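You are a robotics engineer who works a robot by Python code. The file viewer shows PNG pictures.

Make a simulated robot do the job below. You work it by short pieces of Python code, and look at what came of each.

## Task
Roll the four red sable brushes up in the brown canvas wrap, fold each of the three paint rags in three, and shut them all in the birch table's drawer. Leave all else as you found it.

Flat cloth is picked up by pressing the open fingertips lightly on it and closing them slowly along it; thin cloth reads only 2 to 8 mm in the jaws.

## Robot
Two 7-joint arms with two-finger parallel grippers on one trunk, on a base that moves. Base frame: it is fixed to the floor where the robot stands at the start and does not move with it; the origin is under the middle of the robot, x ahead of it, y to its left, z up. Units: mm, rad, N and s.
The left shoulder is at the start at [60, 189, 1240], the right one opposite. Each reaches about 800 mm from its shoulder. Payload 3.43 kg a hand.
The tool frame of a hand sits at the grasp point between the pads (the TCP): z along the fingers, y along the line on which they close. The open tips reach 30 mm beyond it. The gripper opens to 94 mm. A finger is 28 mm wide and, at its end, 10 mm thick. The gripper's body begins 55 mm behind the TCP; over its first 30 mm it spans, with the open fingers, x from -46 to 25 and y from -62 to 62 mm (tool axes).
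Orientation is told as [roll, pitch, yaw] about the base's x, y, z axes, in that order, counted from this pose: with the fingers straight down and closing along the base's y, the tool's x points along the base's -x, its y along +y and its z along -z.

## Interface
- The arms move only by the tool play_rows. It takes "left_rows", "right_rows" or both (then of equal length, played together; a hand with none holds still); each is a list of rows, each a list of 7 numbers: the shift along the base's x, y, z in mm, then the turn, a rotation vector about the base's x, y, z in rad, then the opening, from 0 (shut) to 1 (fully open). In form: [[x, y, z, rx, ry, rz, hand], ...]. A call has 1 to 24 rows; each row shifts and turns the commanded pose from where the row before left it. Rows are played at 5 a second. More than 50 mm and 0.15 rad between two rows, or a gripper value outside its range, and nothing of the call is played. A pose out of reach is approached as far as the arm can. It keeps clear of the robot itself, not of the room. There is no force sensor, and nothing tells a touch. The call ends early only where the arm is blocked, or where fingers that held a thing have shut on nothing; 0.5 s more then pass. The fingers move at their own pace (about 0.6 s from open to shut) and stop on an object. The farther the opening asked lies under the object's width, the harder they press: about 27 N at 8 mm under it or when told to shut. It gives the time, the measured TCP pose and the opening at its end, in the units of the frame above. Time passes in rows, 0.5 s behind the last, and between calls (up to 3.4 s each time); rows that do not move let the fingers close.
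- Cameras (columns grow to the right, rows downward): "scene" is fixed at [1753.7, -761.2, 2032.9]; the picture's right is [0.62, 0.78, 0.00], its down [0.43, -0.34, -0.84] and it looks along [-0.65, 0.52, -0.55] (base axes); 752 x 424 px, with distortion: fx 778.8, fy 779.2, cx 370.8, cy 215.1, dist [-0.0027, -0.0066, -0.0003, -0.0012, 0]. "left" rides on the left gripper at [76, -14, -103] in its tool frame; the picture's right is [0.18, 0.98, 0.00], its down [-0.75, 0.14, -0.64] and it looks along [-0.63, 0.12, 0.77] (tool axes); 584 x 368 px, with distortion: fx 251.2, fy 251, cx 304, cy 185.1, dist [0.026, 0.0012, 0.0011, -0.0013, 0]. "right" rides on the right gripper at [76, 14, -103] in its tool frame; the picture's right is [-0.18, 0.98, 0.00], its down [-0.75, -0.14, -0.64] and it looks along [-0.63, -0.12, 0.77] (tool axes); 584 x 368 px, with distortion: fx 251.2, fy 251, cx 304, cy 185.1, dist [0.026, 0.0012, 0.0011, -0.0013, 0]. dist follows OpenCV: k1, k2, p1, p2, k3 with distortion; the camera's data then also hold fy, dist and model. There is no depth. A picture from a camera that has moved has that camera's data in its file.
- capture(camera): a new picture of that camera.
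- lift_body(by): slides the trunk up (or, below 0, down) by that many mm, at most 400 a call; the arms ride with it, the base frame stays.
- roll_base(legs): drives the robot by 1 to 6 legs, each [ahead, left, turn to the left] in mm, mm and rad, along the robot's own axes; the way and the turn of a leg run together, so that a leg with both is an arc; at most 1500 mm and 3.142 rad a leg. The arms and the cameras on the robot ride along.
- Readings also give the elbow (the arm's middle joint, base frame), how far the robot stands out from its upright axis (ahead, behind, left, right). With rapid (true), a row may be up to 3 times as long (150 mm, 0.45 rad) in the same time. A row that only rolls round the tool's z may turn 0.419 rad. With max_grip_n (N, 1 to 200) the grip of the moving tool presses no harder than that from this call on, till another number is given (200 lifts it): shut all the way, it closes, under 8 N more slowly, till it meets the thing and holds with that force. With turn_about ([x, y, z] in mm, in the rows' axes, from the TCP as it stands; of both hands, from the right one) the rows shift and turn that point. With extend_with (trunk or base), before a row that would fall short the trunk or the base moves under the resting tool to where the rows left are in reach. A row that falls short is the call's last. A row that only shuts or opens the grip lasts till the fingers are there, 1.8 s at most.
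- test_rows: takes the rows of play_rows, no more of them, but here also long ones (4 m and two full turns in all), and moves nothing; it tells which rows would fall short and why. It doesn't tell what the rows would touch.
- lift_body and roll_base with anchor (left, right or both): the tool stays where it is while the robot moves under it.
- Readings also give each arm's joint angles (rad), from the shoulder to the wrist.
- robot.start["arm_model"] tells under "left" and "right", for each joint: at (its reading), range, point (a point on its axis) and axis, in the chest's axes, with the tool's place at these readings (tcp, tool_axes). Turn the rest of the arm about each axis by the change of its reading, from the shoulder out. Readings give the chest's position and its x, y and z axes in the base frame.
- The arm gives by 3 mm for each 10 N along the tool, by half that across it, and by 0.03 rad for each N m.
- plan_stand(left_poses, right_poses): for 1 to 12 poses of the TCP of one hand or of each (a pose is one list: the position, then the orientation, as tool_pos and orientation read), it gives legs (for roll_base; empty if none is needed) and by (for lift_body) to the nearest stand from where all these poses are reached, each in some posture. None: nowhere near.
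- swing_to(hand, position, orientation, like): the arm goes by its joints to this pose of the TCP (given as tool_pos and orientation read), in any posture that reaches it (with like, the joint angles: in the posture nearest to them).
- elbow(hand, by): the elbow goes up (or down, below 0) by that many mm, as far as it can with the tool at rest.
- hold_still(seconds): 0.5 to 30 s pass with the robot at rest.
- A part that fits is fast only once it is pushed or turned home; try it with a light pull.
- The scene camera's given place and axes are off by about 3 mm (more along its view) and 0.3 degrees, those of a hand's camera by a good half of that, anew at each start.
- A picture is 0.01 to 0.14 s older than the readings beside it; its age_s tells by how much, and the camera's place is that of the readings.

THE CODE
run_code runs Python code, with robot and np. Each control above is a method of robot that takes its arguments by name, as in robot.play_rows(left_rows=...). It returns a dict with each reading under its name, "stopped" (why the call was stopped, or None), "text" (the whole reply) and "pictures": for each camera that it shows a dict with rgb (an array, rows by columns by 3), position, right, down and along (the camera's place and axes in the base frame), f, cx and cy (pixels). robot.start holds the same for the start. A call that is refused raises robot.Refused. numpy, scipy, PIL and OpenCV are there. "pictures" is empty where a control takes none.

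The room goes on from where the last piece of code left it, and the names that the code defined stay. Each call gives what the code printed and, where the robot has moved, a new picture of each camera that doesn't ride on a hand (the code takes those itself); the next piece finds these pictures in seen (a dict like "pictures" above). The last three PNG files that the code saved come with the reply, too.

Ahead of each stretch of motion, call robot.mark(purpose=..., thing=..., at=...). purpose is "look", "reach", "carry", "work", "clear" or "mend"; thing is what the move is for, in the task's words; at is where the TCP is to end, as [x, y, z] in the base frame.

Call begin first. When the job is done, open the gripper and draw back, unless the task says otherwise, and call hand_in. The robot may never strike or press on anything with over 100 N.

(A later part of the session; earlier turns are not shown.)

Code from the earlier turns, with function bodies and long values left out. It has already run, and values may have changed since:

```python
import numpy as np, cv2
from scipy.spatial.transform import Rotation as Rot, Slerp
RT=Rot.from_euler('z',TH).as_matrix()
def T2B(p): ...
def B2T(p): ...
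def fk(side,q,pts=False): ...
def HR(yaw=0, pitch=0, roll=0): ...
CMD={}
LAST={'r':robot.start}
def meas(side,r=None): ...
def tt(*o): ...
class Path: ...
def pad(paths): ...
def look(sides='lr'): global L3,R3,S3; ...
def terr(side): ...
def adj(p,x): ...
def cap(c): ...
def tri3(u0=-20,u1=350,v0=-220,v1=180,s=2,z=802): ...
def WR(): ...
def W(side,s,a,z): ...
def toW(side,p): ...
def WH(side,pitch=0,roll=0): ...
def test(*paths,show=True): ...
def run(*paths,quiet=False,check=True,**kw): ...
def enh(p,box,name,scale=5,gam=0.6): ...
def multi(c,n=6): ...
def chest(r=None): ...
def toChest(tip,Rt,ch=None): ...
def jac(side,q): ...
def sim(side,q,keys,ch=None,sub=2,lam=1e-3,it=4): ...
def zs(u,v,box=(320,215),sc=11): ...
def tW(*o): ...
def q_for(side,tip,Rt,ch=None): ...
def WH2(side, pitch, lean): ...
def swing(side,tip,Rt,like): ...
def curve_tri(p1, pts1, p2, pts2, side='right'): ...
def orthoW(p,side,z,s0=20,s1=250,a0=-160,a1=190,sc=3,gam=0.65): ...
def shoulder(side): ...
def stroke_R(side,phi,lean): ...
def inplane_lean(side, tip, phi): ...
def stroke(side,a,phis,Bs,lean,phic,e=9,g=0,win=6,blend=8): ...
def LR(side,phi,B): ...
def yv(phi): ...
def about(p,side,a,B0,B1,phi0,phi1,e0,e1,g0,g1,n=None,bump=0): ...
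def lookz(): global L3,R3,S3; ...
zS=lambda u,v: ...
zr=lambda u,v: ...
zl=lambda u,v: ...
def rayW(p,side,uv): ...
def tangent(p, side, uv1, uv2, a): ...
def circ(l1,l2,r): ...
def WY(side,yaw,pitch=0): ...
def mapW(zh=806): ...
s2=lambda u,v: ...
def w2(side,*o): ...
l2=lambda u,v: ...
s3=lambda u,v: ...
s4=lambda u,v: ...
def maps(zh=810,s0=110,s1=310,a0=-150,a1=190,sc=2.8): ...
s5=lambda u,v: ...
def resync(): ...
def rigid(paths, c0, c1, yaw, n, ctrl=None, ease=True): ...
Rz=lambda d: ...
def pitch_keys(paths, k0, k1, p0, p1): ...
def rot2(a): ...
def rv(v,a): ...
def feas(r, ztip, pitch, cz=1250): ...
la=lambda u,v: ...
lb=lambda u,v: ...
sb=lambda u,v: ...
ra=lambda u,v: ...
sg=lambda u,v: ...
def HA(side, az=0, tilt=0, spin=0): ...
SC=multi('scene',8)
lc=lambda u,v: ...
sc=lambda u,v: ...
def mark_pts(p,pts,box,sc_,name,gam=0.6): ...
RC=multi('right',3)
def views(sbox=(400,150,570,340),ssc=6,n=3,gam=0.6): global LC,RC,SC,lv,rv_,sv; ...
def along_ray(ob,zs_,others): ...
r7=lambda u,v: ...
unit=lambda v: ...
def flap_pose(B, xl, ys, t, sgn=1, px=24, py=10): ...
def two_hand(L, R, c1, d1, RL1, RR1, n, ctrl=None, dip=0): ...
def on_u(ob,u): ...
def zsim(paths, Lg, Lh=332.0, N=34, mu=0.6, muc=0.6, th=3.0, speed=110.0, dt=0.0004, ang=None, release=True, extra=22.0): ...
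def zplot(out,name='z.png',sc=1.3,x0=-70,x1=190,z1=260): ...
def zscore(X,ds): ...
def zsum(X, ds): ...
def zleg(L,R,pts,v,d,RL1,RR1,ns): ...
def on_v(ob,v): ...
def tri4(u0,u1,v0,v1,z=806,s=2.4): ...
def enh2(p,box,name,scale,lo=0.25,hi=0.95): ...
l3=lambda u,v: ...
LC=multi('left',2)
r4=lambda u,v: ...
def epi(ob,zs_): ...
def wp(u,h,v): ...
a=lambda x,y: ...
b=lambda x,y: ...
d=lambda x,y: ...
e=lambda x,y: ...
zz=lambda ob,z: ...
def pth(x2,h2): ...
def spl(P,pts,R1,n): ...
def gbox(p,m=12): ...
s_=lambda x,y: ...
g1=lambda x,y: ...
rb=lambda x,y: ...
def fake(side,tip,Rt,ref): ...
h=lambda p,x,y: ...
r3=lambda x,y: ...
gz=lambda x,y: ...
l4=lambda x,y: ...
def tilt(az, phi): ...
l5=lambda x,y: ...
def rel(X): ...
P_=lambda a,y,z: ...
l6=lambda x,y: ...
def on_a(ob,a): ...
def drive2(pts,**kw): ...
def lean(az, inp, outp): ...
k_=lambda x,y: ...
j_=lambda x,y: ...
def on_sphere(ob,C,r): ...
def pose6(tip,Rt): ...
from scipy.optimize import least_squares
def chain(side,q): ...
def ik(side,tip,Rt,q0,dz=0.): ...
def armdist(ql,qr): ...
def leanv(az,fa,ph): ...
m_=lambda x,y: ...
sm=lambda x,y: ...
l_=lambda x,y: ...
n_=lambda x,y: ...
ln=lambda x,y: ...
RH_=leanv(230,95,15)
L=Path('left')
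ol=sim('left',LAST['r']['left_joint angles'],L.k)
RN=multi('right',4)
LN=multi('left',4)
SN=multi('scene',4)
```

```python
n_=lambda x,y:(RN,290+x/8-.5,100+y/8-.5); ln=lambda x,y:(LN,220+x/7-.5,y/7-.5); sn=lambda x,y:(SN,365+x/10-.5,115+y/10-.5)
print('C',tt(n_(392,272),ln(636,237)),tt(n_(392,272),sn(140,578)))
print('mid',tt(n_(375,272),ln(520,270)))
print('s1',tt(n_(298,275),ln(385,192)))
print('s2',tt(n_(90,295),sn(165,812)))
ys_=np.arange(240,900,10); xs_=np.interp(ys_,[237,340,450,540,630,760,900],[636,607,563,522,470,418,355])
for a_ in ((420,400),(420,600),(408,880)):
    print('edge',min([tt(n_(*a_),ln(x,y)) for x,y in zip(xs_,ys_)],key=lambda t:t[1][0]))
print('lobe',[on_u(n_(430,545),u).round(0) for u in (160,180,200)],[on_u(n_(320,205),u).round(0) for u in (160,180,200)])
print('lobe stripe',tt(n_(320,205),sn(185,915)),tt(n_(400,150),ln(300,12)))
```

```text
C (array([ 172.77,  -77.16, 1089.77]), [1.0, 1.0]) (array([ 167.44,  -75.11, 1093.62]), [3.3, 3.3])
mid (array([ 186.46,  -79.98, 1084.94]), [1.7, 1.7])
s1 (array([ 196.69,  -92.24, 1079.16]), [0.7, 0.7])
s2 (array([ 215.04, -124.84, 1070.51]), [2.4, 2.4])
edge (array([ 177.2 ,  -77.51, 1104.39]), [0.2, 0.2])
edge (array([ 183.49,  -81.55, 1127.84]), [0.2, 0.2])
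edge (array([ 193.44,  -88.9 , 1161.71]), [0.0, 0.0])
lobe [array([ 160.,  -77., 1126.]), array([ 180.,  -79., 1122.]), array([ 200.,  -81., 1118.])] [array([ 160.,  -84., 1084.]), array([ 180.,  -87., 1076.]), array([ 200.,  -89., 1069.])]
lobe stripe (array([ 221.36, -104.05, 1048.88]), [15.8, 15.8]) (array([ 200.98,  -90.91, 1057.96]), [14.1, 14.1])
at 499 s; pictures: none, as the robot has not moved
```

```python
RP=Rz(-22)@HR(0,-62,0); TP=np.array([194.,-86,1092])
R=Path('right'); R.to(TP-48*RP[:,2],RP,g=26,n=7)
print(sim('right',LAST['r']['right_joint angles'],R.k)[-1])
robot.mark(purpose='reach',thing='green paint rag, free corner',at=T2B(TP-30*RP[:,2]).tolist())
R2=Path('right'); R2.k=list(R.k); R2.to(TP,n=4)
if test(R2):
    run(R)
    RO=multi('right',4); LO=multi('left',4); enh(RO,(240,60,380,220),'r.png',7,0.8); enh(LO,(200,0,450,150),'l.png',4,0.7)
```

```text
[-1.14  0.97  0.96  0.54  1.86 -1.17 -0.75  0.  ]
every row is in reach
left tip [ 199.54  -72.07 1200.32] err [-0.46 -0.07  1.32] 0.2deg gap 6.2 q [-0.23, 0.53, 0.5, 1.35, -0.33, 0.87, 1.32]
right tip [ 153.97  -70.19 1116.17] err [-0.73 -0.07  1.63] 0.1deg gap 26.2 q [-1.14, 0.94, 0.99, 0.54, 1.86, -1.18, -0.74]
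t 500.8 stopped None chest z 1409.5
at 501 s; pictures: scene, r.png, l.png
```

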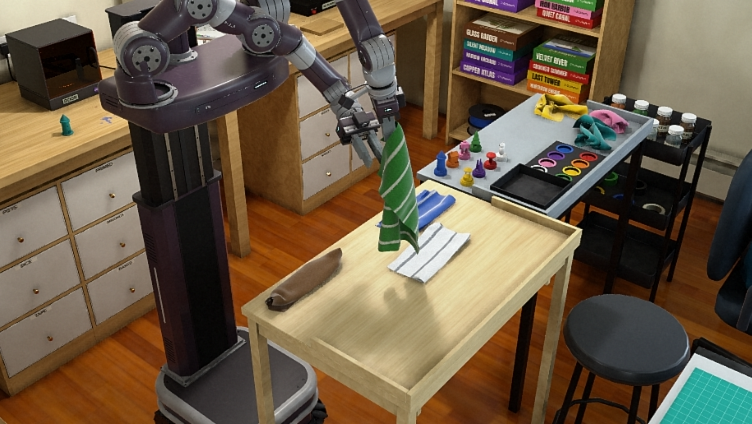

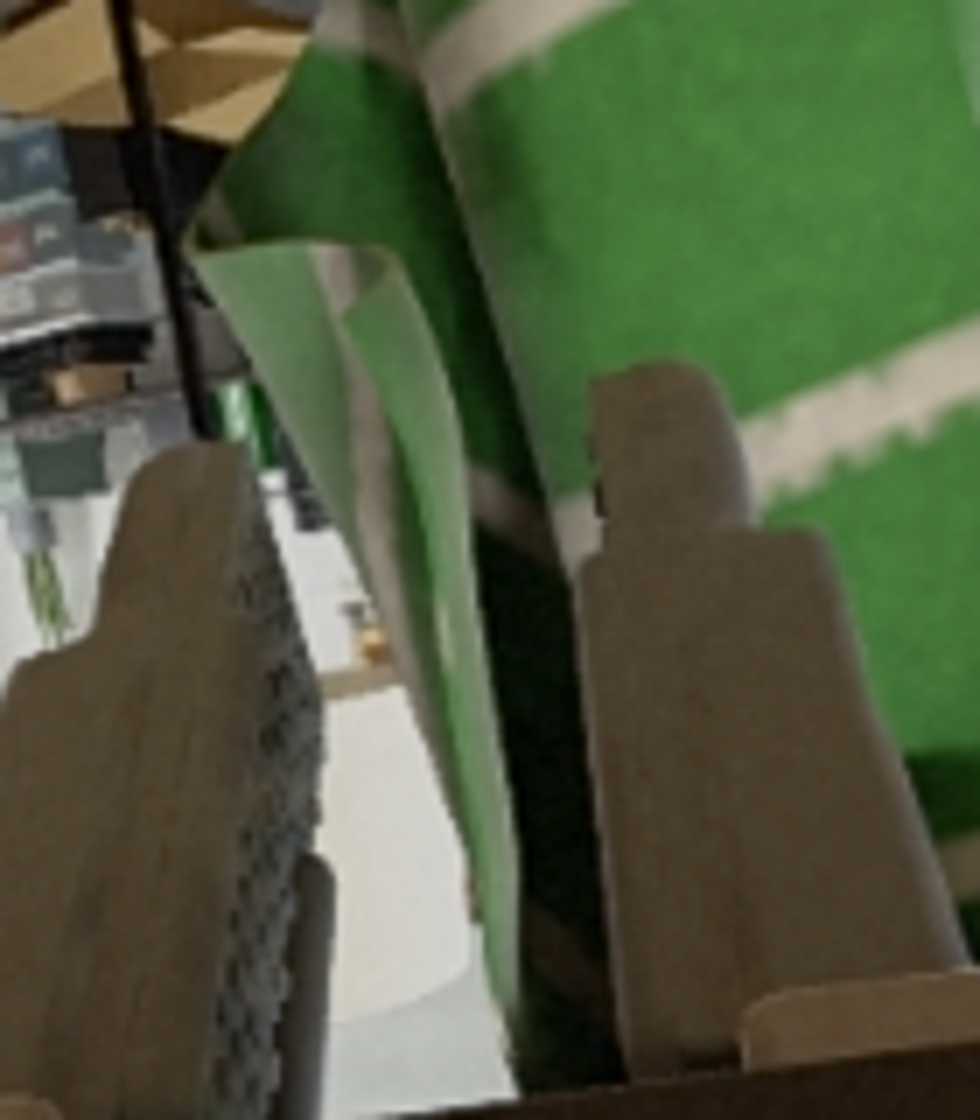

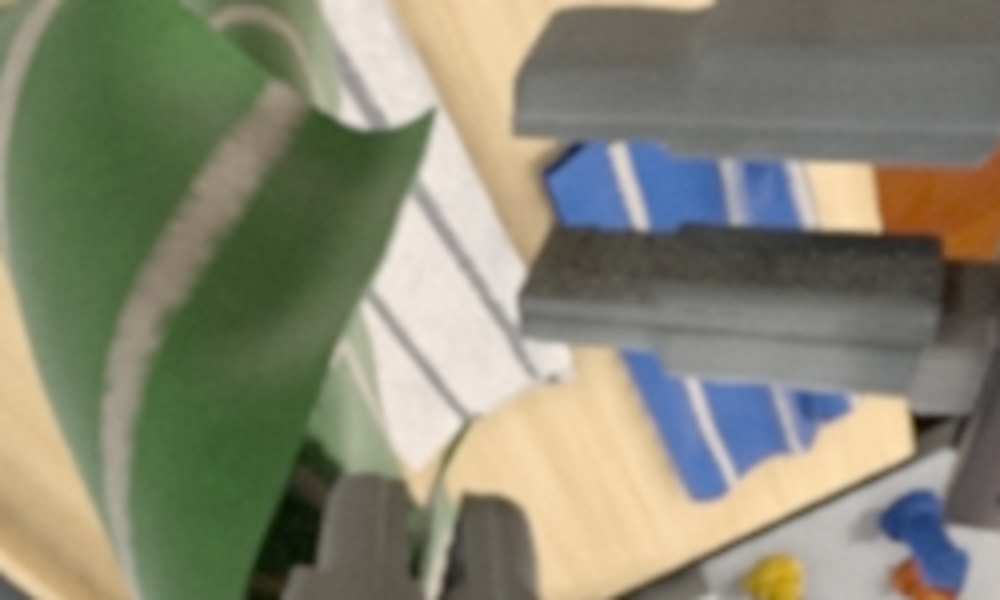

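```python
o_=lambda x,y:(RO,240+x/7-.5,60+y/7-.5)
tip,Rt=meas('right')
for nm,a_,b_ in (('C',(340,318),(392,272)),('mid',(395,258),(375,272)),('s1',(335,248),(298,275)),('s2',(190,250),(90,295)),('lobe s3',(445,95),(320,205)),('lobe s2',(640,495),(480,515))):
    X,er=tt(o_(*a_),n_(*b_)); print(nm,X.round(0),er,(Rt.T@(X-tip)).round(0))
X,er=tt(o_(340,318),(LO,200+435/4-.5,108/4-.5)); print(X,er,(Rt.T@(X-tip)).round(0))
for p,u in (((420,480),177),((445,700),183)): X=on_u(o_(*p),u); print((Rt.T@(X-tip)).round(0))
```

```text
C [ 155.  -77. 1095.] [0.7, 0.7] [17. -6. 13.]
mid [ 174.  -80. 1088.] [0.5, 0.5] [15. -2. 33.]
s1 [ 180.  -91. 1084.] [0.2, 0.2] [13. -9. 43.]
s2 [ 201. -123. 1075.] [1.5, 1.5] [  6. -31.  75.]
lobe s3 [ 209.  -90. 1066.] [0.7, 0.7] [17.  2. 75.]
lobe s2 [ 212.  -74. 1113.] [0.5, 0.5] [-23.  18.  50.]
[ 171.09  -84.35 1092.87] [1.8, 1.8] [11. -7. 30.]
[-5. -4. 27.]
[-29.  -6.  23.]
at 501 s; pictures: none, as the robot has not moved
```

```python
R=Path('right'); R.by(RP@np.array([0,-5,18.]),g=22,n=2); R.by(RP@np.array([0,-1,27.]),n=3)
run(R)
RO2=multi('right',3); LO2=multi('left',3); enh(RO2,(240,60,380,220),'r.png',6,0.8); enh(LO2,(200,0,450,150),'l.png',4,0.7)
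```

```text
left tip [ 199.87  -71.94 1200.22] err [-0.13  0.06  1.22] 0.2deg gap 6.2 q [-0.23, 0.53, 0.5, 1.35, -0.33, 0.87, 1.32]
right tip [ 188.84  -90.44 1094.87] err [-0.46  0.13  1.46] 0.1deg gap 22.1 q [-1.05, 1.01, 0.97, 0.51, 1.79, -1.12, -0.74]
t 502.2 stopped None chest z 1409.5
at 503 s; pictures: scene, r.png, l.png
```

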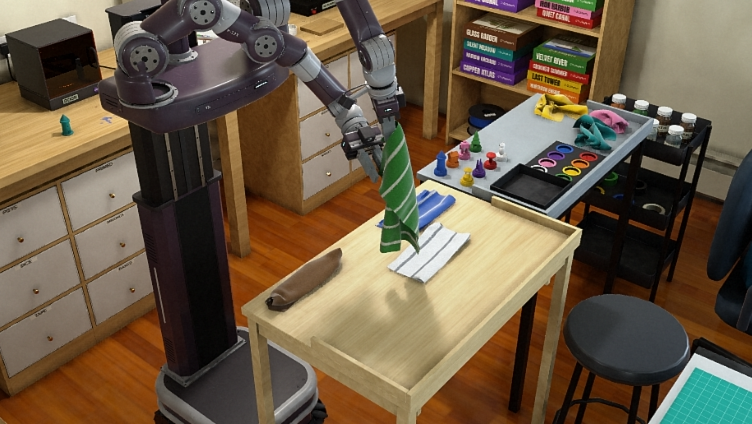

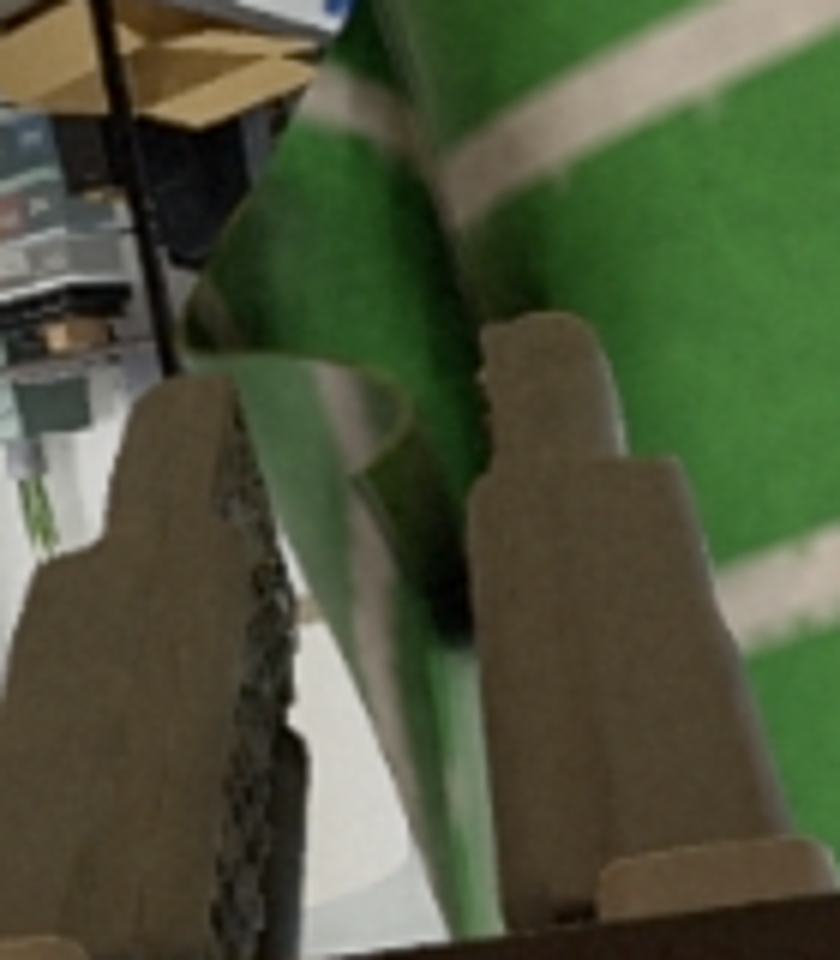

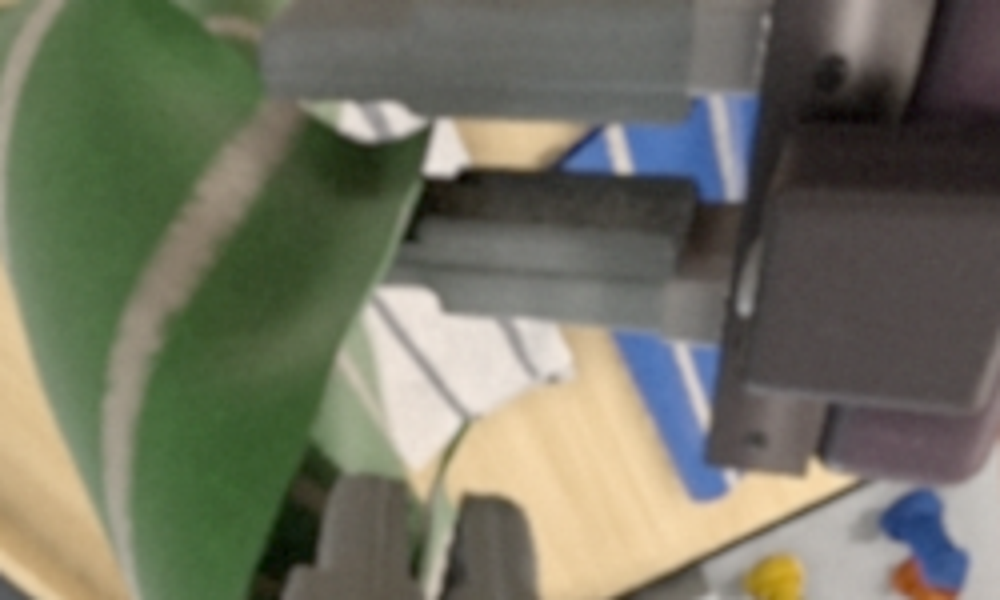

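```python
R=Path('right'); R.grip(8,1); R.grip(0,2); R.wait(2)
try: run(R,max_grip_n=18)
except RuntimeError as e_: print(e_)
RO3=multi('right',3); enh(RO3,(240,60,380,220),'r.png',5,0.8)
print(np.linalg.norm(meas('left')[0]-meas('right')[0]))
```

```text
left tip [ 199.6   -71.78 1200.32] err [-0.4   0.22  1.32] 0.2deg gap 6.2 q [-0.23, 0.53, 0.5, 1.35, -0.33, 0.87, 1.32]
right tip [ 188.45  -90.31 1094.77] err [-0.84  0.27  1.36] 0.3deg gap 1.9 q [-1.05, 1.01, 0.96, 0.51, 1.79, -1.12, -0.74]
t 505.9 stopped None chest z 1409.5
107.74106398560518
at 506 s; pictures: scene, r.png
```

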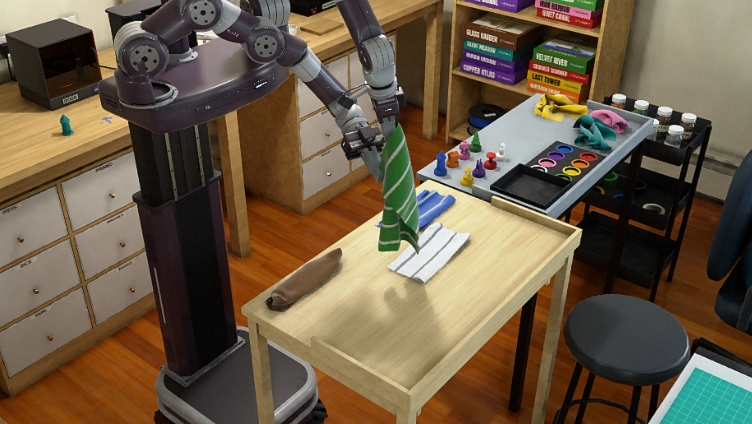

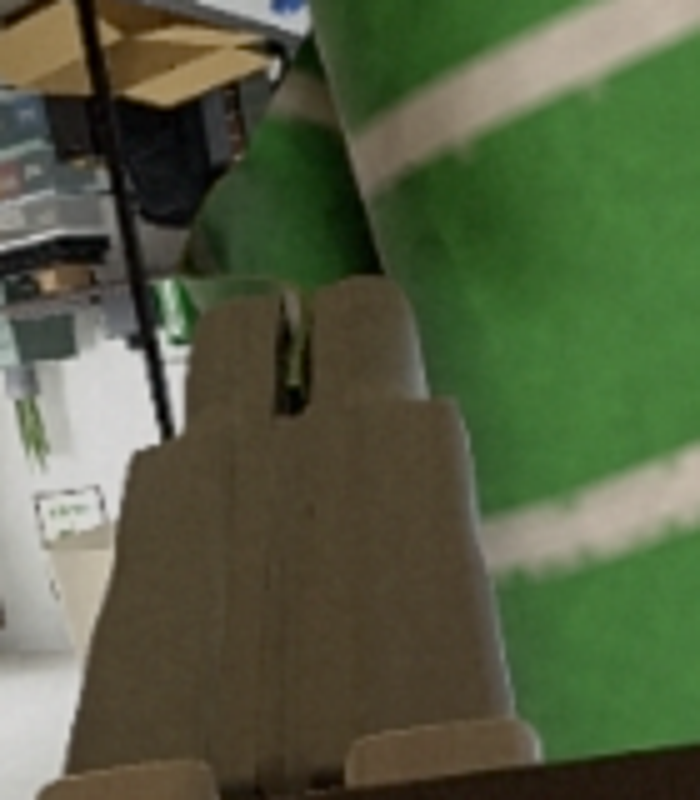

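```python
ql0=np.array(LAST['r']['left_joint angles']); qr0=np.array(LAST['r']['right_joint angles'])
EL=lambda t,Rm:t-55*Rm[:,2]-14*Rm[:,0]; ER=lambda t,Rm:t-20*Rm[:,2]-14*Rm[:,0]
tl0,Rl0=CMD['left']; tr0,Rr0=CMD['right']; print(np.linalg.norm(EL(tl0,Rl0)-ER(tr0,Rr0)))
c_,A_=chest(); A_=A_/np.linalg.norm(A_,axis=1)[:,None]
def fkT(side,q):
    p,Rq=fk(side,q); Rb=A_.T@Rq; pb=A_.T@p+c_; Rt=RT.T@Rb; return B2T(pb)+30*Rt[:,2],Rt
print(fkT('right',qr0)[0],meas('right')[0])
al=38; Rr1=Rz(al)@HR(90,-14,-17); tr1=np.array([290,-290,1228.])
qr1,e=ik('right',tr1,Rr1,[-0.3,0.6,0.4,1.3,-0.3,0.6,-1.6]); print(qr1,e)
def bez(P,f):
    P=[np.array(p,float) for p in P]
    while len(P)>1: P=[a+(b-a)*f for a,b in zip(P[:-1],P[1:])]
    return P[0]
def build(n=26,ctrlR=[[190,-235,1120],[240,-290,1200]]):
    L=Path('left'); R=Path('right'); q=qr0.copy(); QR=[]
    f_=np.array([-np.sin(np.radians(al)),np.cos(np.radians(al)),0])
    d0=EL(tl0,Rl0)-ER(tr0,Rr0); d1=np.sin(np.radians(58))*f_+[0,0,-np.cos(np.radians(58))]
    for i in range(1,n+1):
        f=i/n; f=0.6*f+0.4*(3*f*f-2*f**3)
        tr=bez([tr0]+ctrlR+[tr1],f); qi=qr0+(qr1-qr0)*f
        def res(x):
            p,_=fkT('right',np.r_[x,qi[4:]]); return np.r_[(p-tr)/3,2*(x-qi[:4])]
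        x=least_squares(res,q[:4]).x; q=np.r_[x,qi[4:]]; QR.append(q); Rr=fkT('right',q)[1]
        Rr=Rot.from_rotvec((1-f)*Rot.from_matrix(Rr0@fkT('right',qr0)[1].T).as_rotvec()).as_matrix()@Rr
        R.k.append((tr,Rr,0))
        d=unit(bez([unit(d0),[0.15,1.1,0.75],[0,1.2,0.1],d1],f))*(np.linalg.norm(d0)*(1-f)+143*f-8*np.sin(np.pi*f))
        g=min(1,f*1.4); azl=230+(90+al-230)*g
        zl=unit(bez([Rl0[:,2],[0.15,0.05,-1],-0.47*f_+[0.12,0,-0.88]],f)); Rl=leanv(azl,np.degrees(np.arctan2(zl[1],zl[0])),np.degrees(np.arccos(-zl[2])))
        L.k.append((ER(tr,Rr)+d+55*Rl[:,2]+14*Rl[:,0],Rl,0))
    return L,R,np.array(QR)
L,R,QR=build()
ol=sim('left',ql0,L.k); orr=sim('right',qr0,R.k)
for i in range(0,26,2): print(i,L.k[i][0].round(0),R.k[i][0].round(0),R.k[i][1][:,2],ol[i,4:],orr[i,4:],QR[i,4:],round(armdist(ol[i,:7],orr[i,:7])))
print(np.linalg.norm(np.array(R.rows())[:,3:6],axis=1).max(),np.linalg.norm(np.array(L.rows())[:,3:6],axis=1).max())
```

```text
143.38031027256054
[ 187.77  -91.75 1097.04] [ 188.45  -90.31 1094.77]
[-0.31  0.55  0.43  1.34 -0.38  0.52 -1.65] 0.00028689253027223564
0 [ 200.  -71. 1199.] [ 189. -101. 1095.] [ 0.82 -0.31 -0.48] [-0.32  0.85  1.25  0.  ] [ 1.74 -1.08 -0.77  0.  ] [ 1.74 -1.08 -0.76] 168
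2 [ 200.  -70. 1198.] [ 190. -125. 1101.] [ 0.82 -0.25 -0.51] [-0.31  0.8   1.08  0.  ] [ 1.63 -0.98 -0.86  0.  ] [ 1.61 -0.98 -0.82] 158
4 [ 200.  -71. 1194.] [ 193. -151. 1109.] [ 0.8  -0.19 -0.56] [-0.29  0.74  0.89  0.  ] [ 1.51 -0.86 -0.96  0.  ] [ 1.46 -0.87 -0.88] 133
6 [ 202.  -76. 1189.] [ 197. -177. 1119.] [ 0.76 -0.12 -0.63] [-0.26  0.67  0.67  0.  ] [ 1.39 -0.71 -1.09  0.  ] [ 1.29 -0.74 -0.95] 107
8 [ 205.  -84. 1184.] [ 203. -202. 1132.] [ 0.71 -0.05 -0.7 ] [-0.21  0.6   0.42  0.  ] [ 1.27 -0.55 -1.23  0.  ] [ 1.1  -0.6  -1.03] 109
10 [ 210.  -94. 1180.] [ 211. -225. 1145.] [ 0.65  0.02 -0.76] [-0.15  0.53  0.15  0.  ] [ 1.15 -0.38 -1.38  0.  ] [ 0.9  -0.45 -1.11] 141
12 [ 215. -104. 1175.] [ 221. -244. 1160.] [ 0.59  0.08 -0.8 ] [-0.06  0.45 -0.16  0.  ] [ 1.06 -0.22 -1.56  0.  ] [ 0.7  -0.3  -1.19] 153
14 [ 220. -114. 1170.] [ 232. -260. 1175.] [ 0.54  0.13 -0.84] [ 0.09  0.37 -0.53  0.  ] [ 0.98 -0.09 -1.75  0.  ] [ 0.5  -0.15 -1.28] 163
16 [ 224. -124. 1162.] [ 244. -272. 1189.] [ 0.48  0.15 -0.86] [ 0.31  0.3  -0.97  0.  ] [ 0.88  0.   -1.93  0.  ] [ 0.31 -0.   -1.36] 173
18 [ 224. -136. 1152.] [ 256. -281. 1201.] [ 0.44  0.14 -0.89] [ 0.6   0.26 -1.33  0.  ] [ 0.47  0.04 -1.79  0.  ] [ 0.12  0.14 -1.44] 180
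20 [ 221. -150. 1139.] [ 267. -286. 1212.] [ 0.4   0.09 -0.91] [ 0.87  0.26 -1.58  0.  ] [-0.07  0.18 -1.49  0.  ] [-0.05  0.27 -1.51] 184
22 [ 218. -167. 1127.] [ 277. -289. 1220.] [ 0.38  0.03 -0.93] [ 1.07  0.27 -1.75  0.  ] [-0.25  0.31 -1.52  0.  ] [-0.2   0.38 -1.57] 186
24 [ 215. -184. 1117.] [ 286. -290. 1226.] [ 0.37 -0.04 -0.93] [ 1.21  0.28 -1.85  0.  ] [-0.38  0.42 -1.57  0.  ] [-0.33  0.48 -1.62] 187
0.12342962036311936 0.11813193168801103
at 506 s; pictures: none, as the robot has not moved
```

```python
L,R,QR=build(24,[[190,-250,1085],[240,-300,1190]])
ol=sim('left',ql0,L.k); orr=sim('right',qr0,R.k)
print([round(armdist(a[:7],b[:7])) for a,b in zip(ol,orr)],orr[-1],[round(k[0][2]) for k in L.k],[round(k[0][2]) for k in R.k])
print(np.linalg.norm(np.array(R.rows())[:,3:6],axis=1).max(),np.linalg.norm(np.array(L.rows())[:,3:6],axis=1).max())
test(L,R)
```

```text
[168, 162, 157, 144, 125, 109, 100, 102, 114, 133, 146, 151, 157, 163, 168, 174, 177, 181, 183, 185, 186, 187, 187, 187] [-0.31  0.92 -0.32  1.78 -0.43  0.46 -1.6   0.  ] [1197, 1194, 1190, 1185, 1180, 1176, 1171, 1168, 1164, 1162, 1160, 1158, 1157, 1155, 1152, 1149, 1146, 1141, 1136, 1131, 1125, 1120, 1116, 1113] [1093, 1093, 1094, 1095, 1098, 1102, 1106, 1112, 1119, 1126, 1135, 1143, 1152, 1162, 1171, 1180, 1188, 1196, 1204, 1210, 1216, 1221, 1225, 1228]
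0.1346113939068529 0.12796399013859336
every row is in reach
at 506 s; pictures: scene
```

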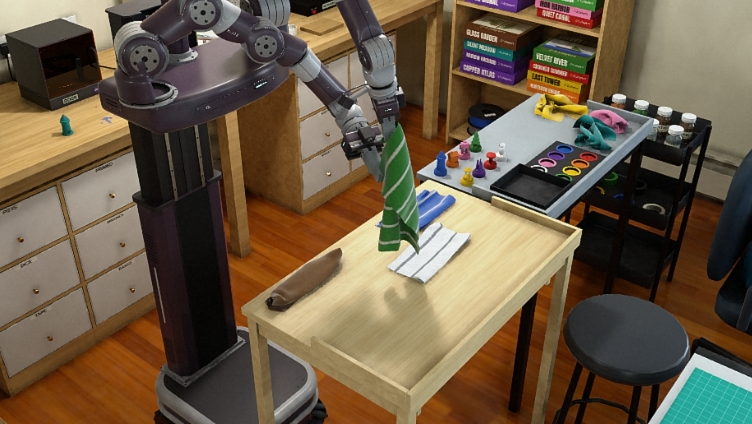

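```python
L,R,QR=build(24,[[190,-235,1165],[240,-292,1225]])
ol=sim('left',ql0,L.k); orr=sim('right',qr0,R.k)
print([round(armdist(a[:7],b[:7])) for a,b in zip(ol,orr)],orr[-1],ol[:,7].max(),[round(k[0][2]) for k in L.k],[round(k[0][2]) for k in R.k])
print(np.linalg.norm(np.array(R.rows())[:,3:6],axis=1).max(),np.linalg.norm(np.array(L.rows())[:,3:6],axis=1).max())
if test(L,R):
    robot.mark(purpose='work',thing='green paint rag',at=T2B(tr1-30*Rr1[:,2]).tolist())
    try: run(L,R,max_grip_n=18)
    except RuntimeError as e_: print(e_)
    views((300,90,470,330),4)
```

```text
[168, 163, 157, 145, 127, 113, 106, 109, 122, 140, 149, 154, 159, 164, 170, 174, 178, 181, 183, 185, 186, 187, 187, 187] [-0.31  0.88 -0.25  1.75 -0.43  0.46 -1.6   0.  ] 2.2504987215544824e-11 [1203, 1206, 1209, 1210, 1211, 1211, 1211, 1210, 1208, 1207, 1204, 1201, 1197, 1193, 1187, 1180, 1172, 1163, 1154, 1144, 1135, 1127, 1119, 1113] [1099, 1106, 1113, 1121, 1129, 1137, 1146, 1154, 1163, 1171, 1179, 1186, 1193, 1200, 1206, 1211, 1215, 1219, 1222, 1224, 1226, 1227, 1228, 1228]
0.1345195881956888 0.12796399013859336
every row is in reach
left tip [ 213.96 -192.9  1114.77] err [-0.45 -0.52  2.  ] 0.3deg gap 6.2 q [-0.21, 0.15, 1.5, 0.89, 1.25, 0.28, -1.87]
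right tip [ 289.92 -289.73 1229.06] err [-0.08  0.27  1.06] 0.1deg gap 1.9 q [-0.31, 0.83, -0.15, 1.71, -0.44, 0.45, -1.58]
t 511.6 stopped None chest z 1412.3
at 513 s; pictures: scene, s.png, r.png, l.png
```

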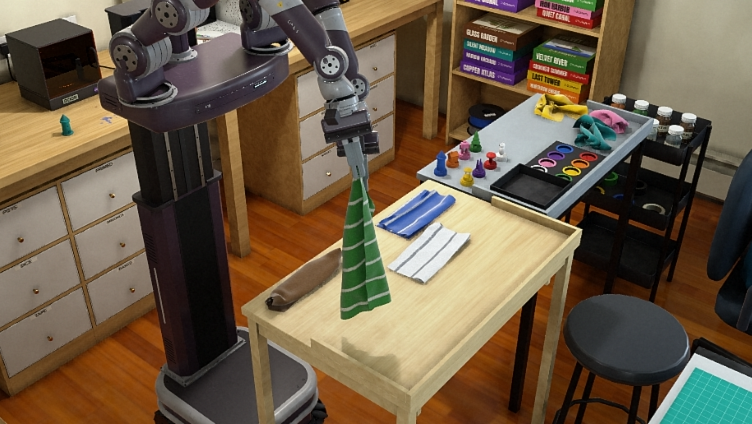

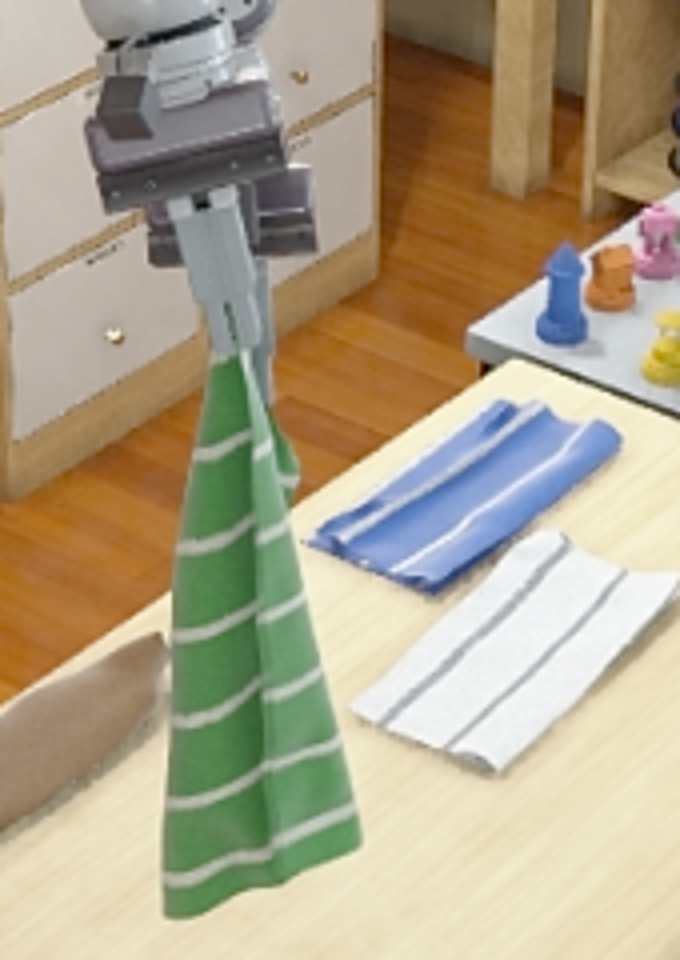

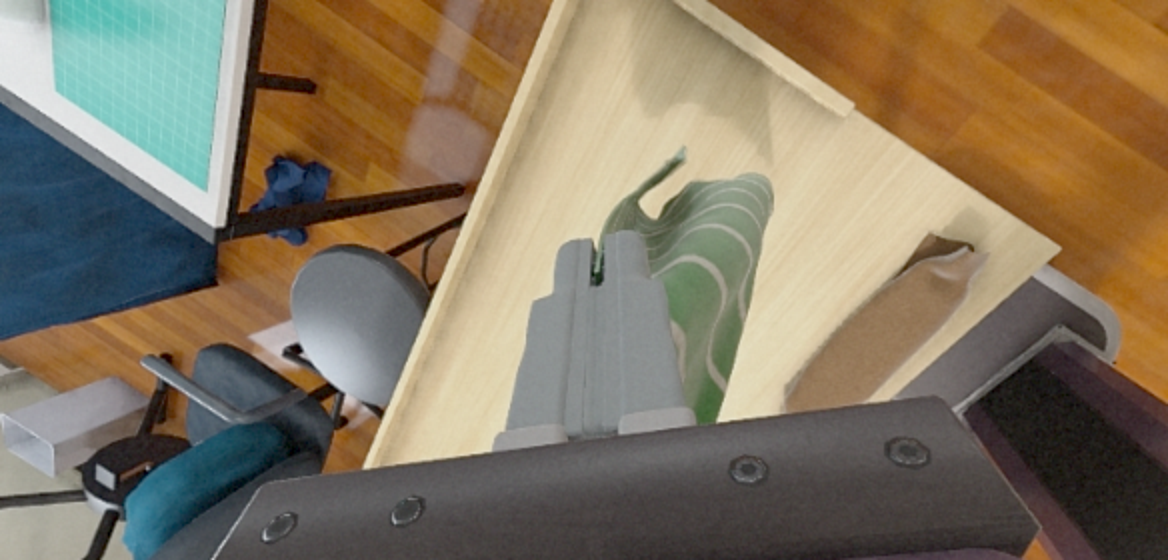

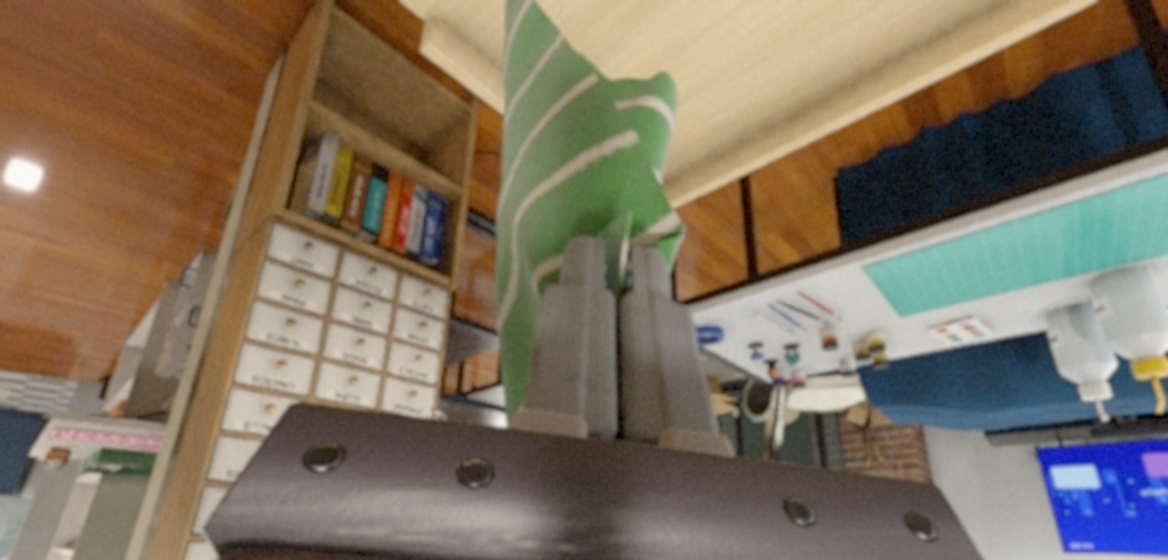

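```python
f_=np.array([-np.sin(np.radians(al)),np.cos(np.radians(al)),0]); tr,Rr=CMD['right']; Rl=CMD['left'][1]
L=Path('left')
for a in np.linspace(58,27,7)[1:]:
    d=(np.sin(np.radians(a))*f_+[0,0,-np.cos(np.radians(a))])*143; L.k.append((ER(tr,Rr)+d+55*Rl[:,2]+14*Rl[:,0],Rl,0))
L.grip(18,1); L.grip(40,1); L.wait(1)
ol=sim('left',LAST['r']['left_joint angles'],L.k); print(ol[-1],armdist(ol[-1,:7],LAST['r']['right_joint angles']))
robot.mark(purpose='mend',thing='green paint rag (left pinch too skewed, grip anew)',at=T2B(L.cur[0]-30*Rl[:,2]).tolist())
if test(L):
    try: run(L)
    except RuntimeError as e_: print(e_)
    views((300,90,470,330),4); LP=LC; RPc=RC
```

```text
[-0.29  0.56  1.32  0.67  1.27  0.25 -1.82  0.  ] 167.5656272737708
every row is in reach
left tip [ 248.88 -237.96 1062.88] err [-0.22 -1.17  1.75] 0.3deg gap 40.3 q [-0.3, 0.54, 1.33, 0.67, 1.25, 0.23, -1.79]
right tip [ 289.93 -290.65 1229.56] err [-0.07 -0.65  1.56] 0.1deg gap 1.9 q [-0.31, 0.82, -0.15, 1.71, -0.44, 0.45, -1.58]
t 515.1 stopped None chest z 1412.3
at 516 s; pictures: scene, s.png, r.png, l.png
```

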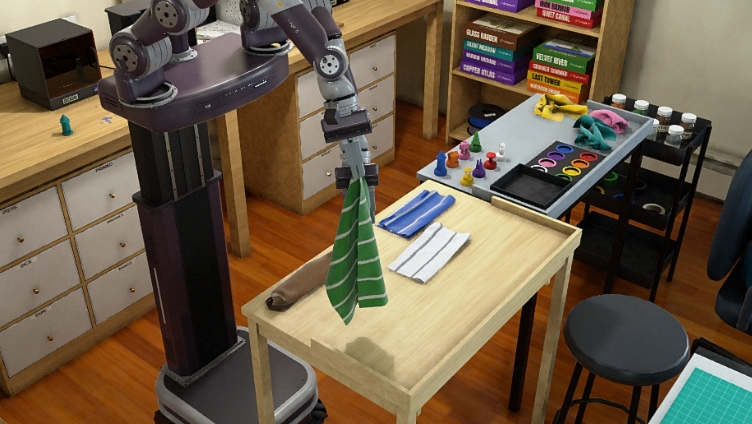

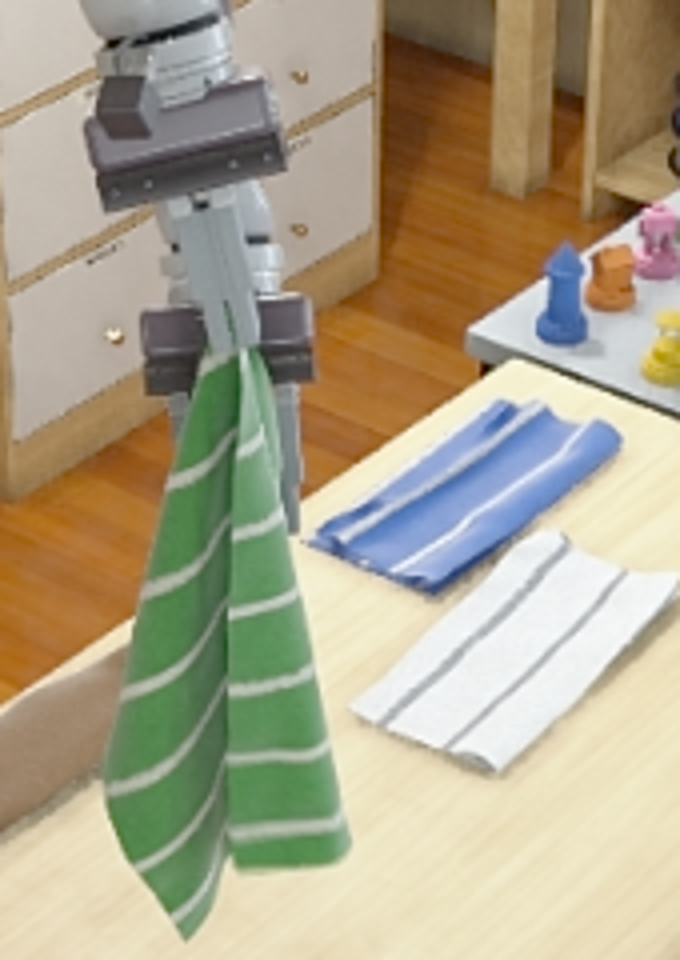

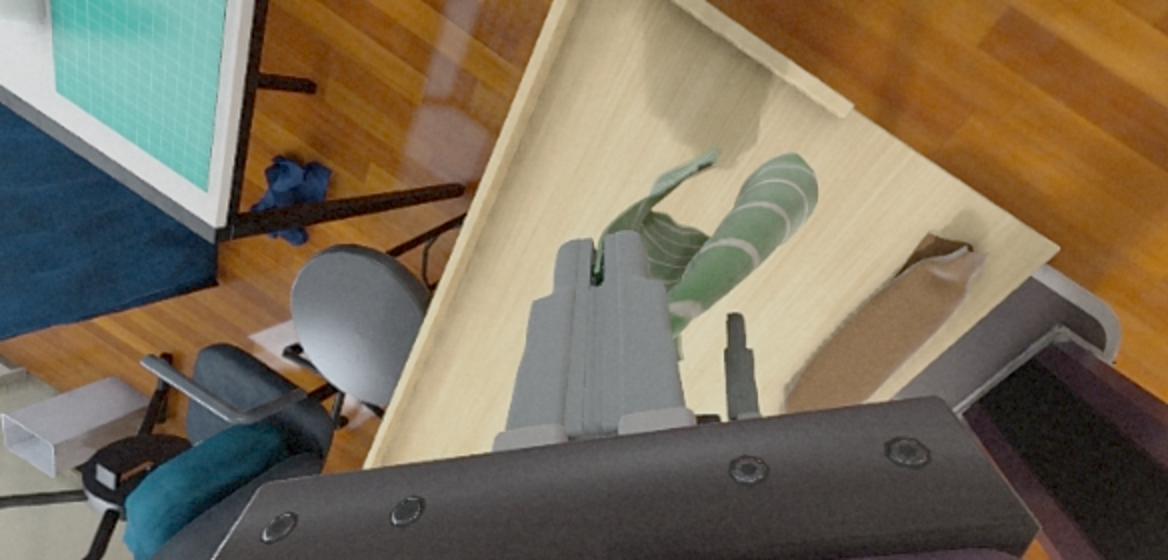

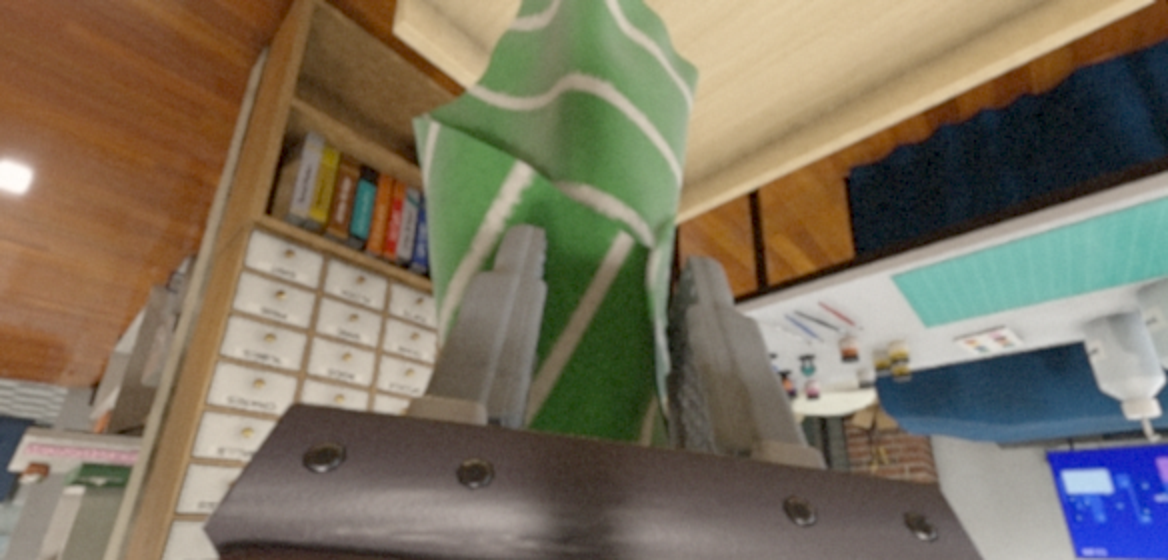

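```python
LP=multi('left',5); RPc=multi('right',4); enh(LP,(260,70,380,230),'l.png',7,0.6); enh(RPc,(290,100,400,220),'r.png',8,0.7)
```

```text
at 516 s; pictures: l.png, r.png
```

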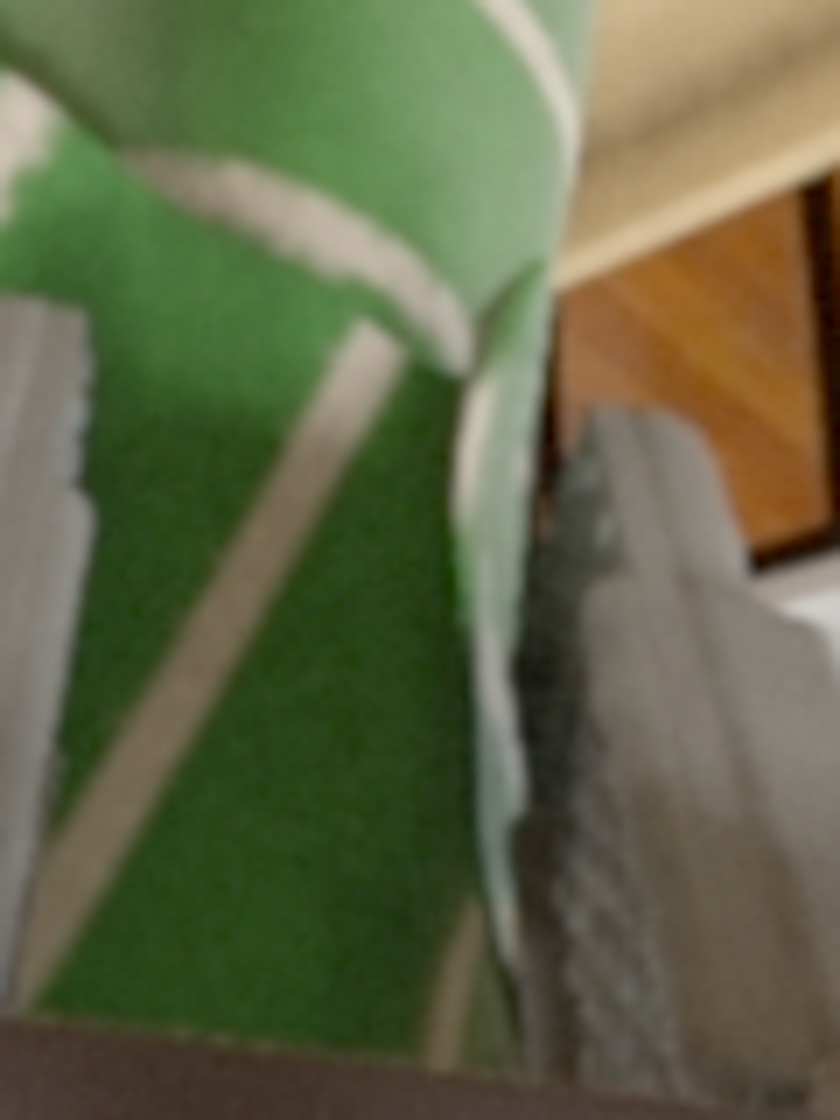

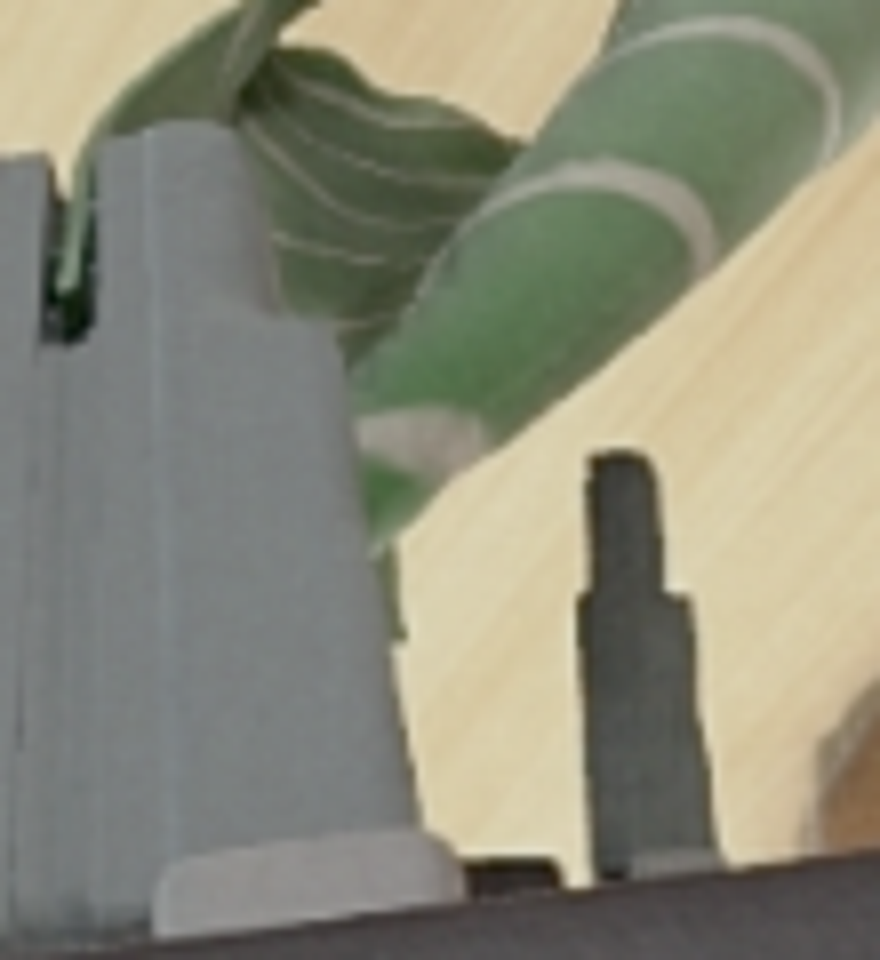

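```python
p_=lambda x,y:(LP,260+x/7-.5,70+y/7-.5)
tip,Rt=meas('left'); Er=ER(*meas('right')); print('Er in tool',(Rt.T@(Er-tip)).round(0))
for nm,pt in (('C',(545,258)),('s1end',(485,378)),('s2end',(385,335)),('edge',(525,810))):
    print(nm)
    for v in (-205,-220,-235,-250,-265,-280):
        X=on_v(p_(*pt),v); print('   ',X.round(0),(Rt.T@(X-tip)).round(0),round(np.linalg.norm(X-Er)))
print(tt((RPc,290+405/8,100+640/8),p_(545,258)),tt((RPc,290+405/8,100+640/8),p_(525,810)),tt((RPc,290+405/8,100+640/8),p_(470,620)))
```

```text
Er in tool [-135.   11. -129.]
C
    [ 236. -205. 1060.] [ 31.  11. -14.] 202
    [ 260. -220. 1040.] [19. 18. 17.] 213
    [ 283. -235. 1021.] [ 7. 24. 48.] 228
    [ 307. -250. 1001.] [-5. 31. 80.] 247
    [ 330. -265.  981.] [-17.  37. 111.] 269
    [ 354. -280.  962.] [-29.  44. 142.] 293
s1end
    [ 229. -205. 1073.] [ 28.   6. -28.] 192
    [ 250. -220. 1057.] [15. 12. -1.] 198
    [ 272. -235. 1041.] [ 2. 17. 27.] 208
    [ 293. -250. 1024.] [-11.  23.  54.] 222
    [ 315. -265. 1008.] [-23.  28.  82.] 240
    [ 336. -280.  992.] [-36.  33. 109.] 259
s2end
    [ 218. -205. 1075.] [ 32.  -1. -34.] 193
    [ 237. -220. 1059.] [20.  2. -8.] 197
    [ 256. -235. 1043.] [ 9.  6. 18.] 206
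    [ 275. -250. 1028.] [-3.  9. 44.] 218
    [ 294. -265. 1012.] [-15.  12.  70.] 233
    [ 312. -280.  996.] [-26.  16.  96.] 250
edge
    [ 232. -205. 1101.] [ 11.  11. -51.] 166
    [ 254. -220. 1093.] [ -6.  18. -30.] 164
    [ 276. -235. 1084.] [-23.  25.  -8.] 166
    [ 298. -250. 1075.] [-40.  31.  13.] 173
    [ 321. -265. 1067.] [-57.  38.  35.] 184
    [ 343. -280. 1058.] [-74.  45.  56.] 198
(array([ 235.68, -205.59, 1059.7 ]), [0.8, 0.8]) (array([ 242.28, -217.77, 1094.8 ]), [4.8, 4.8]) (array([ 238.87, -215.54, 1082.95]), [1.3, 1.3])
at 516 s; pictures: none, as the robot has not moved
```

```python
tl,Rl=CMD['left']; Rn=Rl@Rot.from_euler('y',-34,degrees=True).as_matrix(); print(Rn[:,2],Rl.T@Rn[:,2])
L=Path('left'); L.to(tl+Rl@np.array([3,6,0.]),Rn,g=28,n=6)
ol=sim('left',LAST['r']['left_joint angles'],L.k); print(ol)
if test(L):
    run(L)
    LP2=multi('left',4); RP2=multi('right',4); enh(LP2,(260,70,380,230),'l.png',7,0.6); enh(RP2,(290,100,400,220),'r.png',8,0.7)
```

```text
[ 0.61 -0.68 -0.41] [-0.56  0.    0.83]
[[-0.26  0.51  1.58  0.4   1.41  0.31 -1.96  0.  ]
 [-0.23  0.52  1.64  0.36  1.71  0.38 -2.29  0.  ]
 [-0.19  0.56  1.63  0.41  1.97  0.49 -2.57  0.  ]
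 [-0.16  0.61  1.64  0.37  2.07  0.61 -2.7   0.  ]
 [-0.13  0.69  1.65  0.33  2.13  0.73 -2.78  0.  ]
 [-0.1   0.78  1.64  0.27  2.17  0.85 -2.83  0.  ]]
every row is in reach
left tip [ 251.97 -231.33 1062.06] err [-0.23 -0.4   1.96] 0.2deg gap 28.3 q [-0.11, 0.75, 1.6, 0.36, 2.2, 0.86, -2.86]
right tip [ 290.   -289.85 1229.16] err [0.   0.15 1.16] 0.1deg gap 1.9 q [-0.31, 0.82, -0.15, 1.71, -0.43, 0.46, -1.59]
t 518.0 stopped None chest z 1410.5
at 518 s; pictures: scene, l.png, r.png
```

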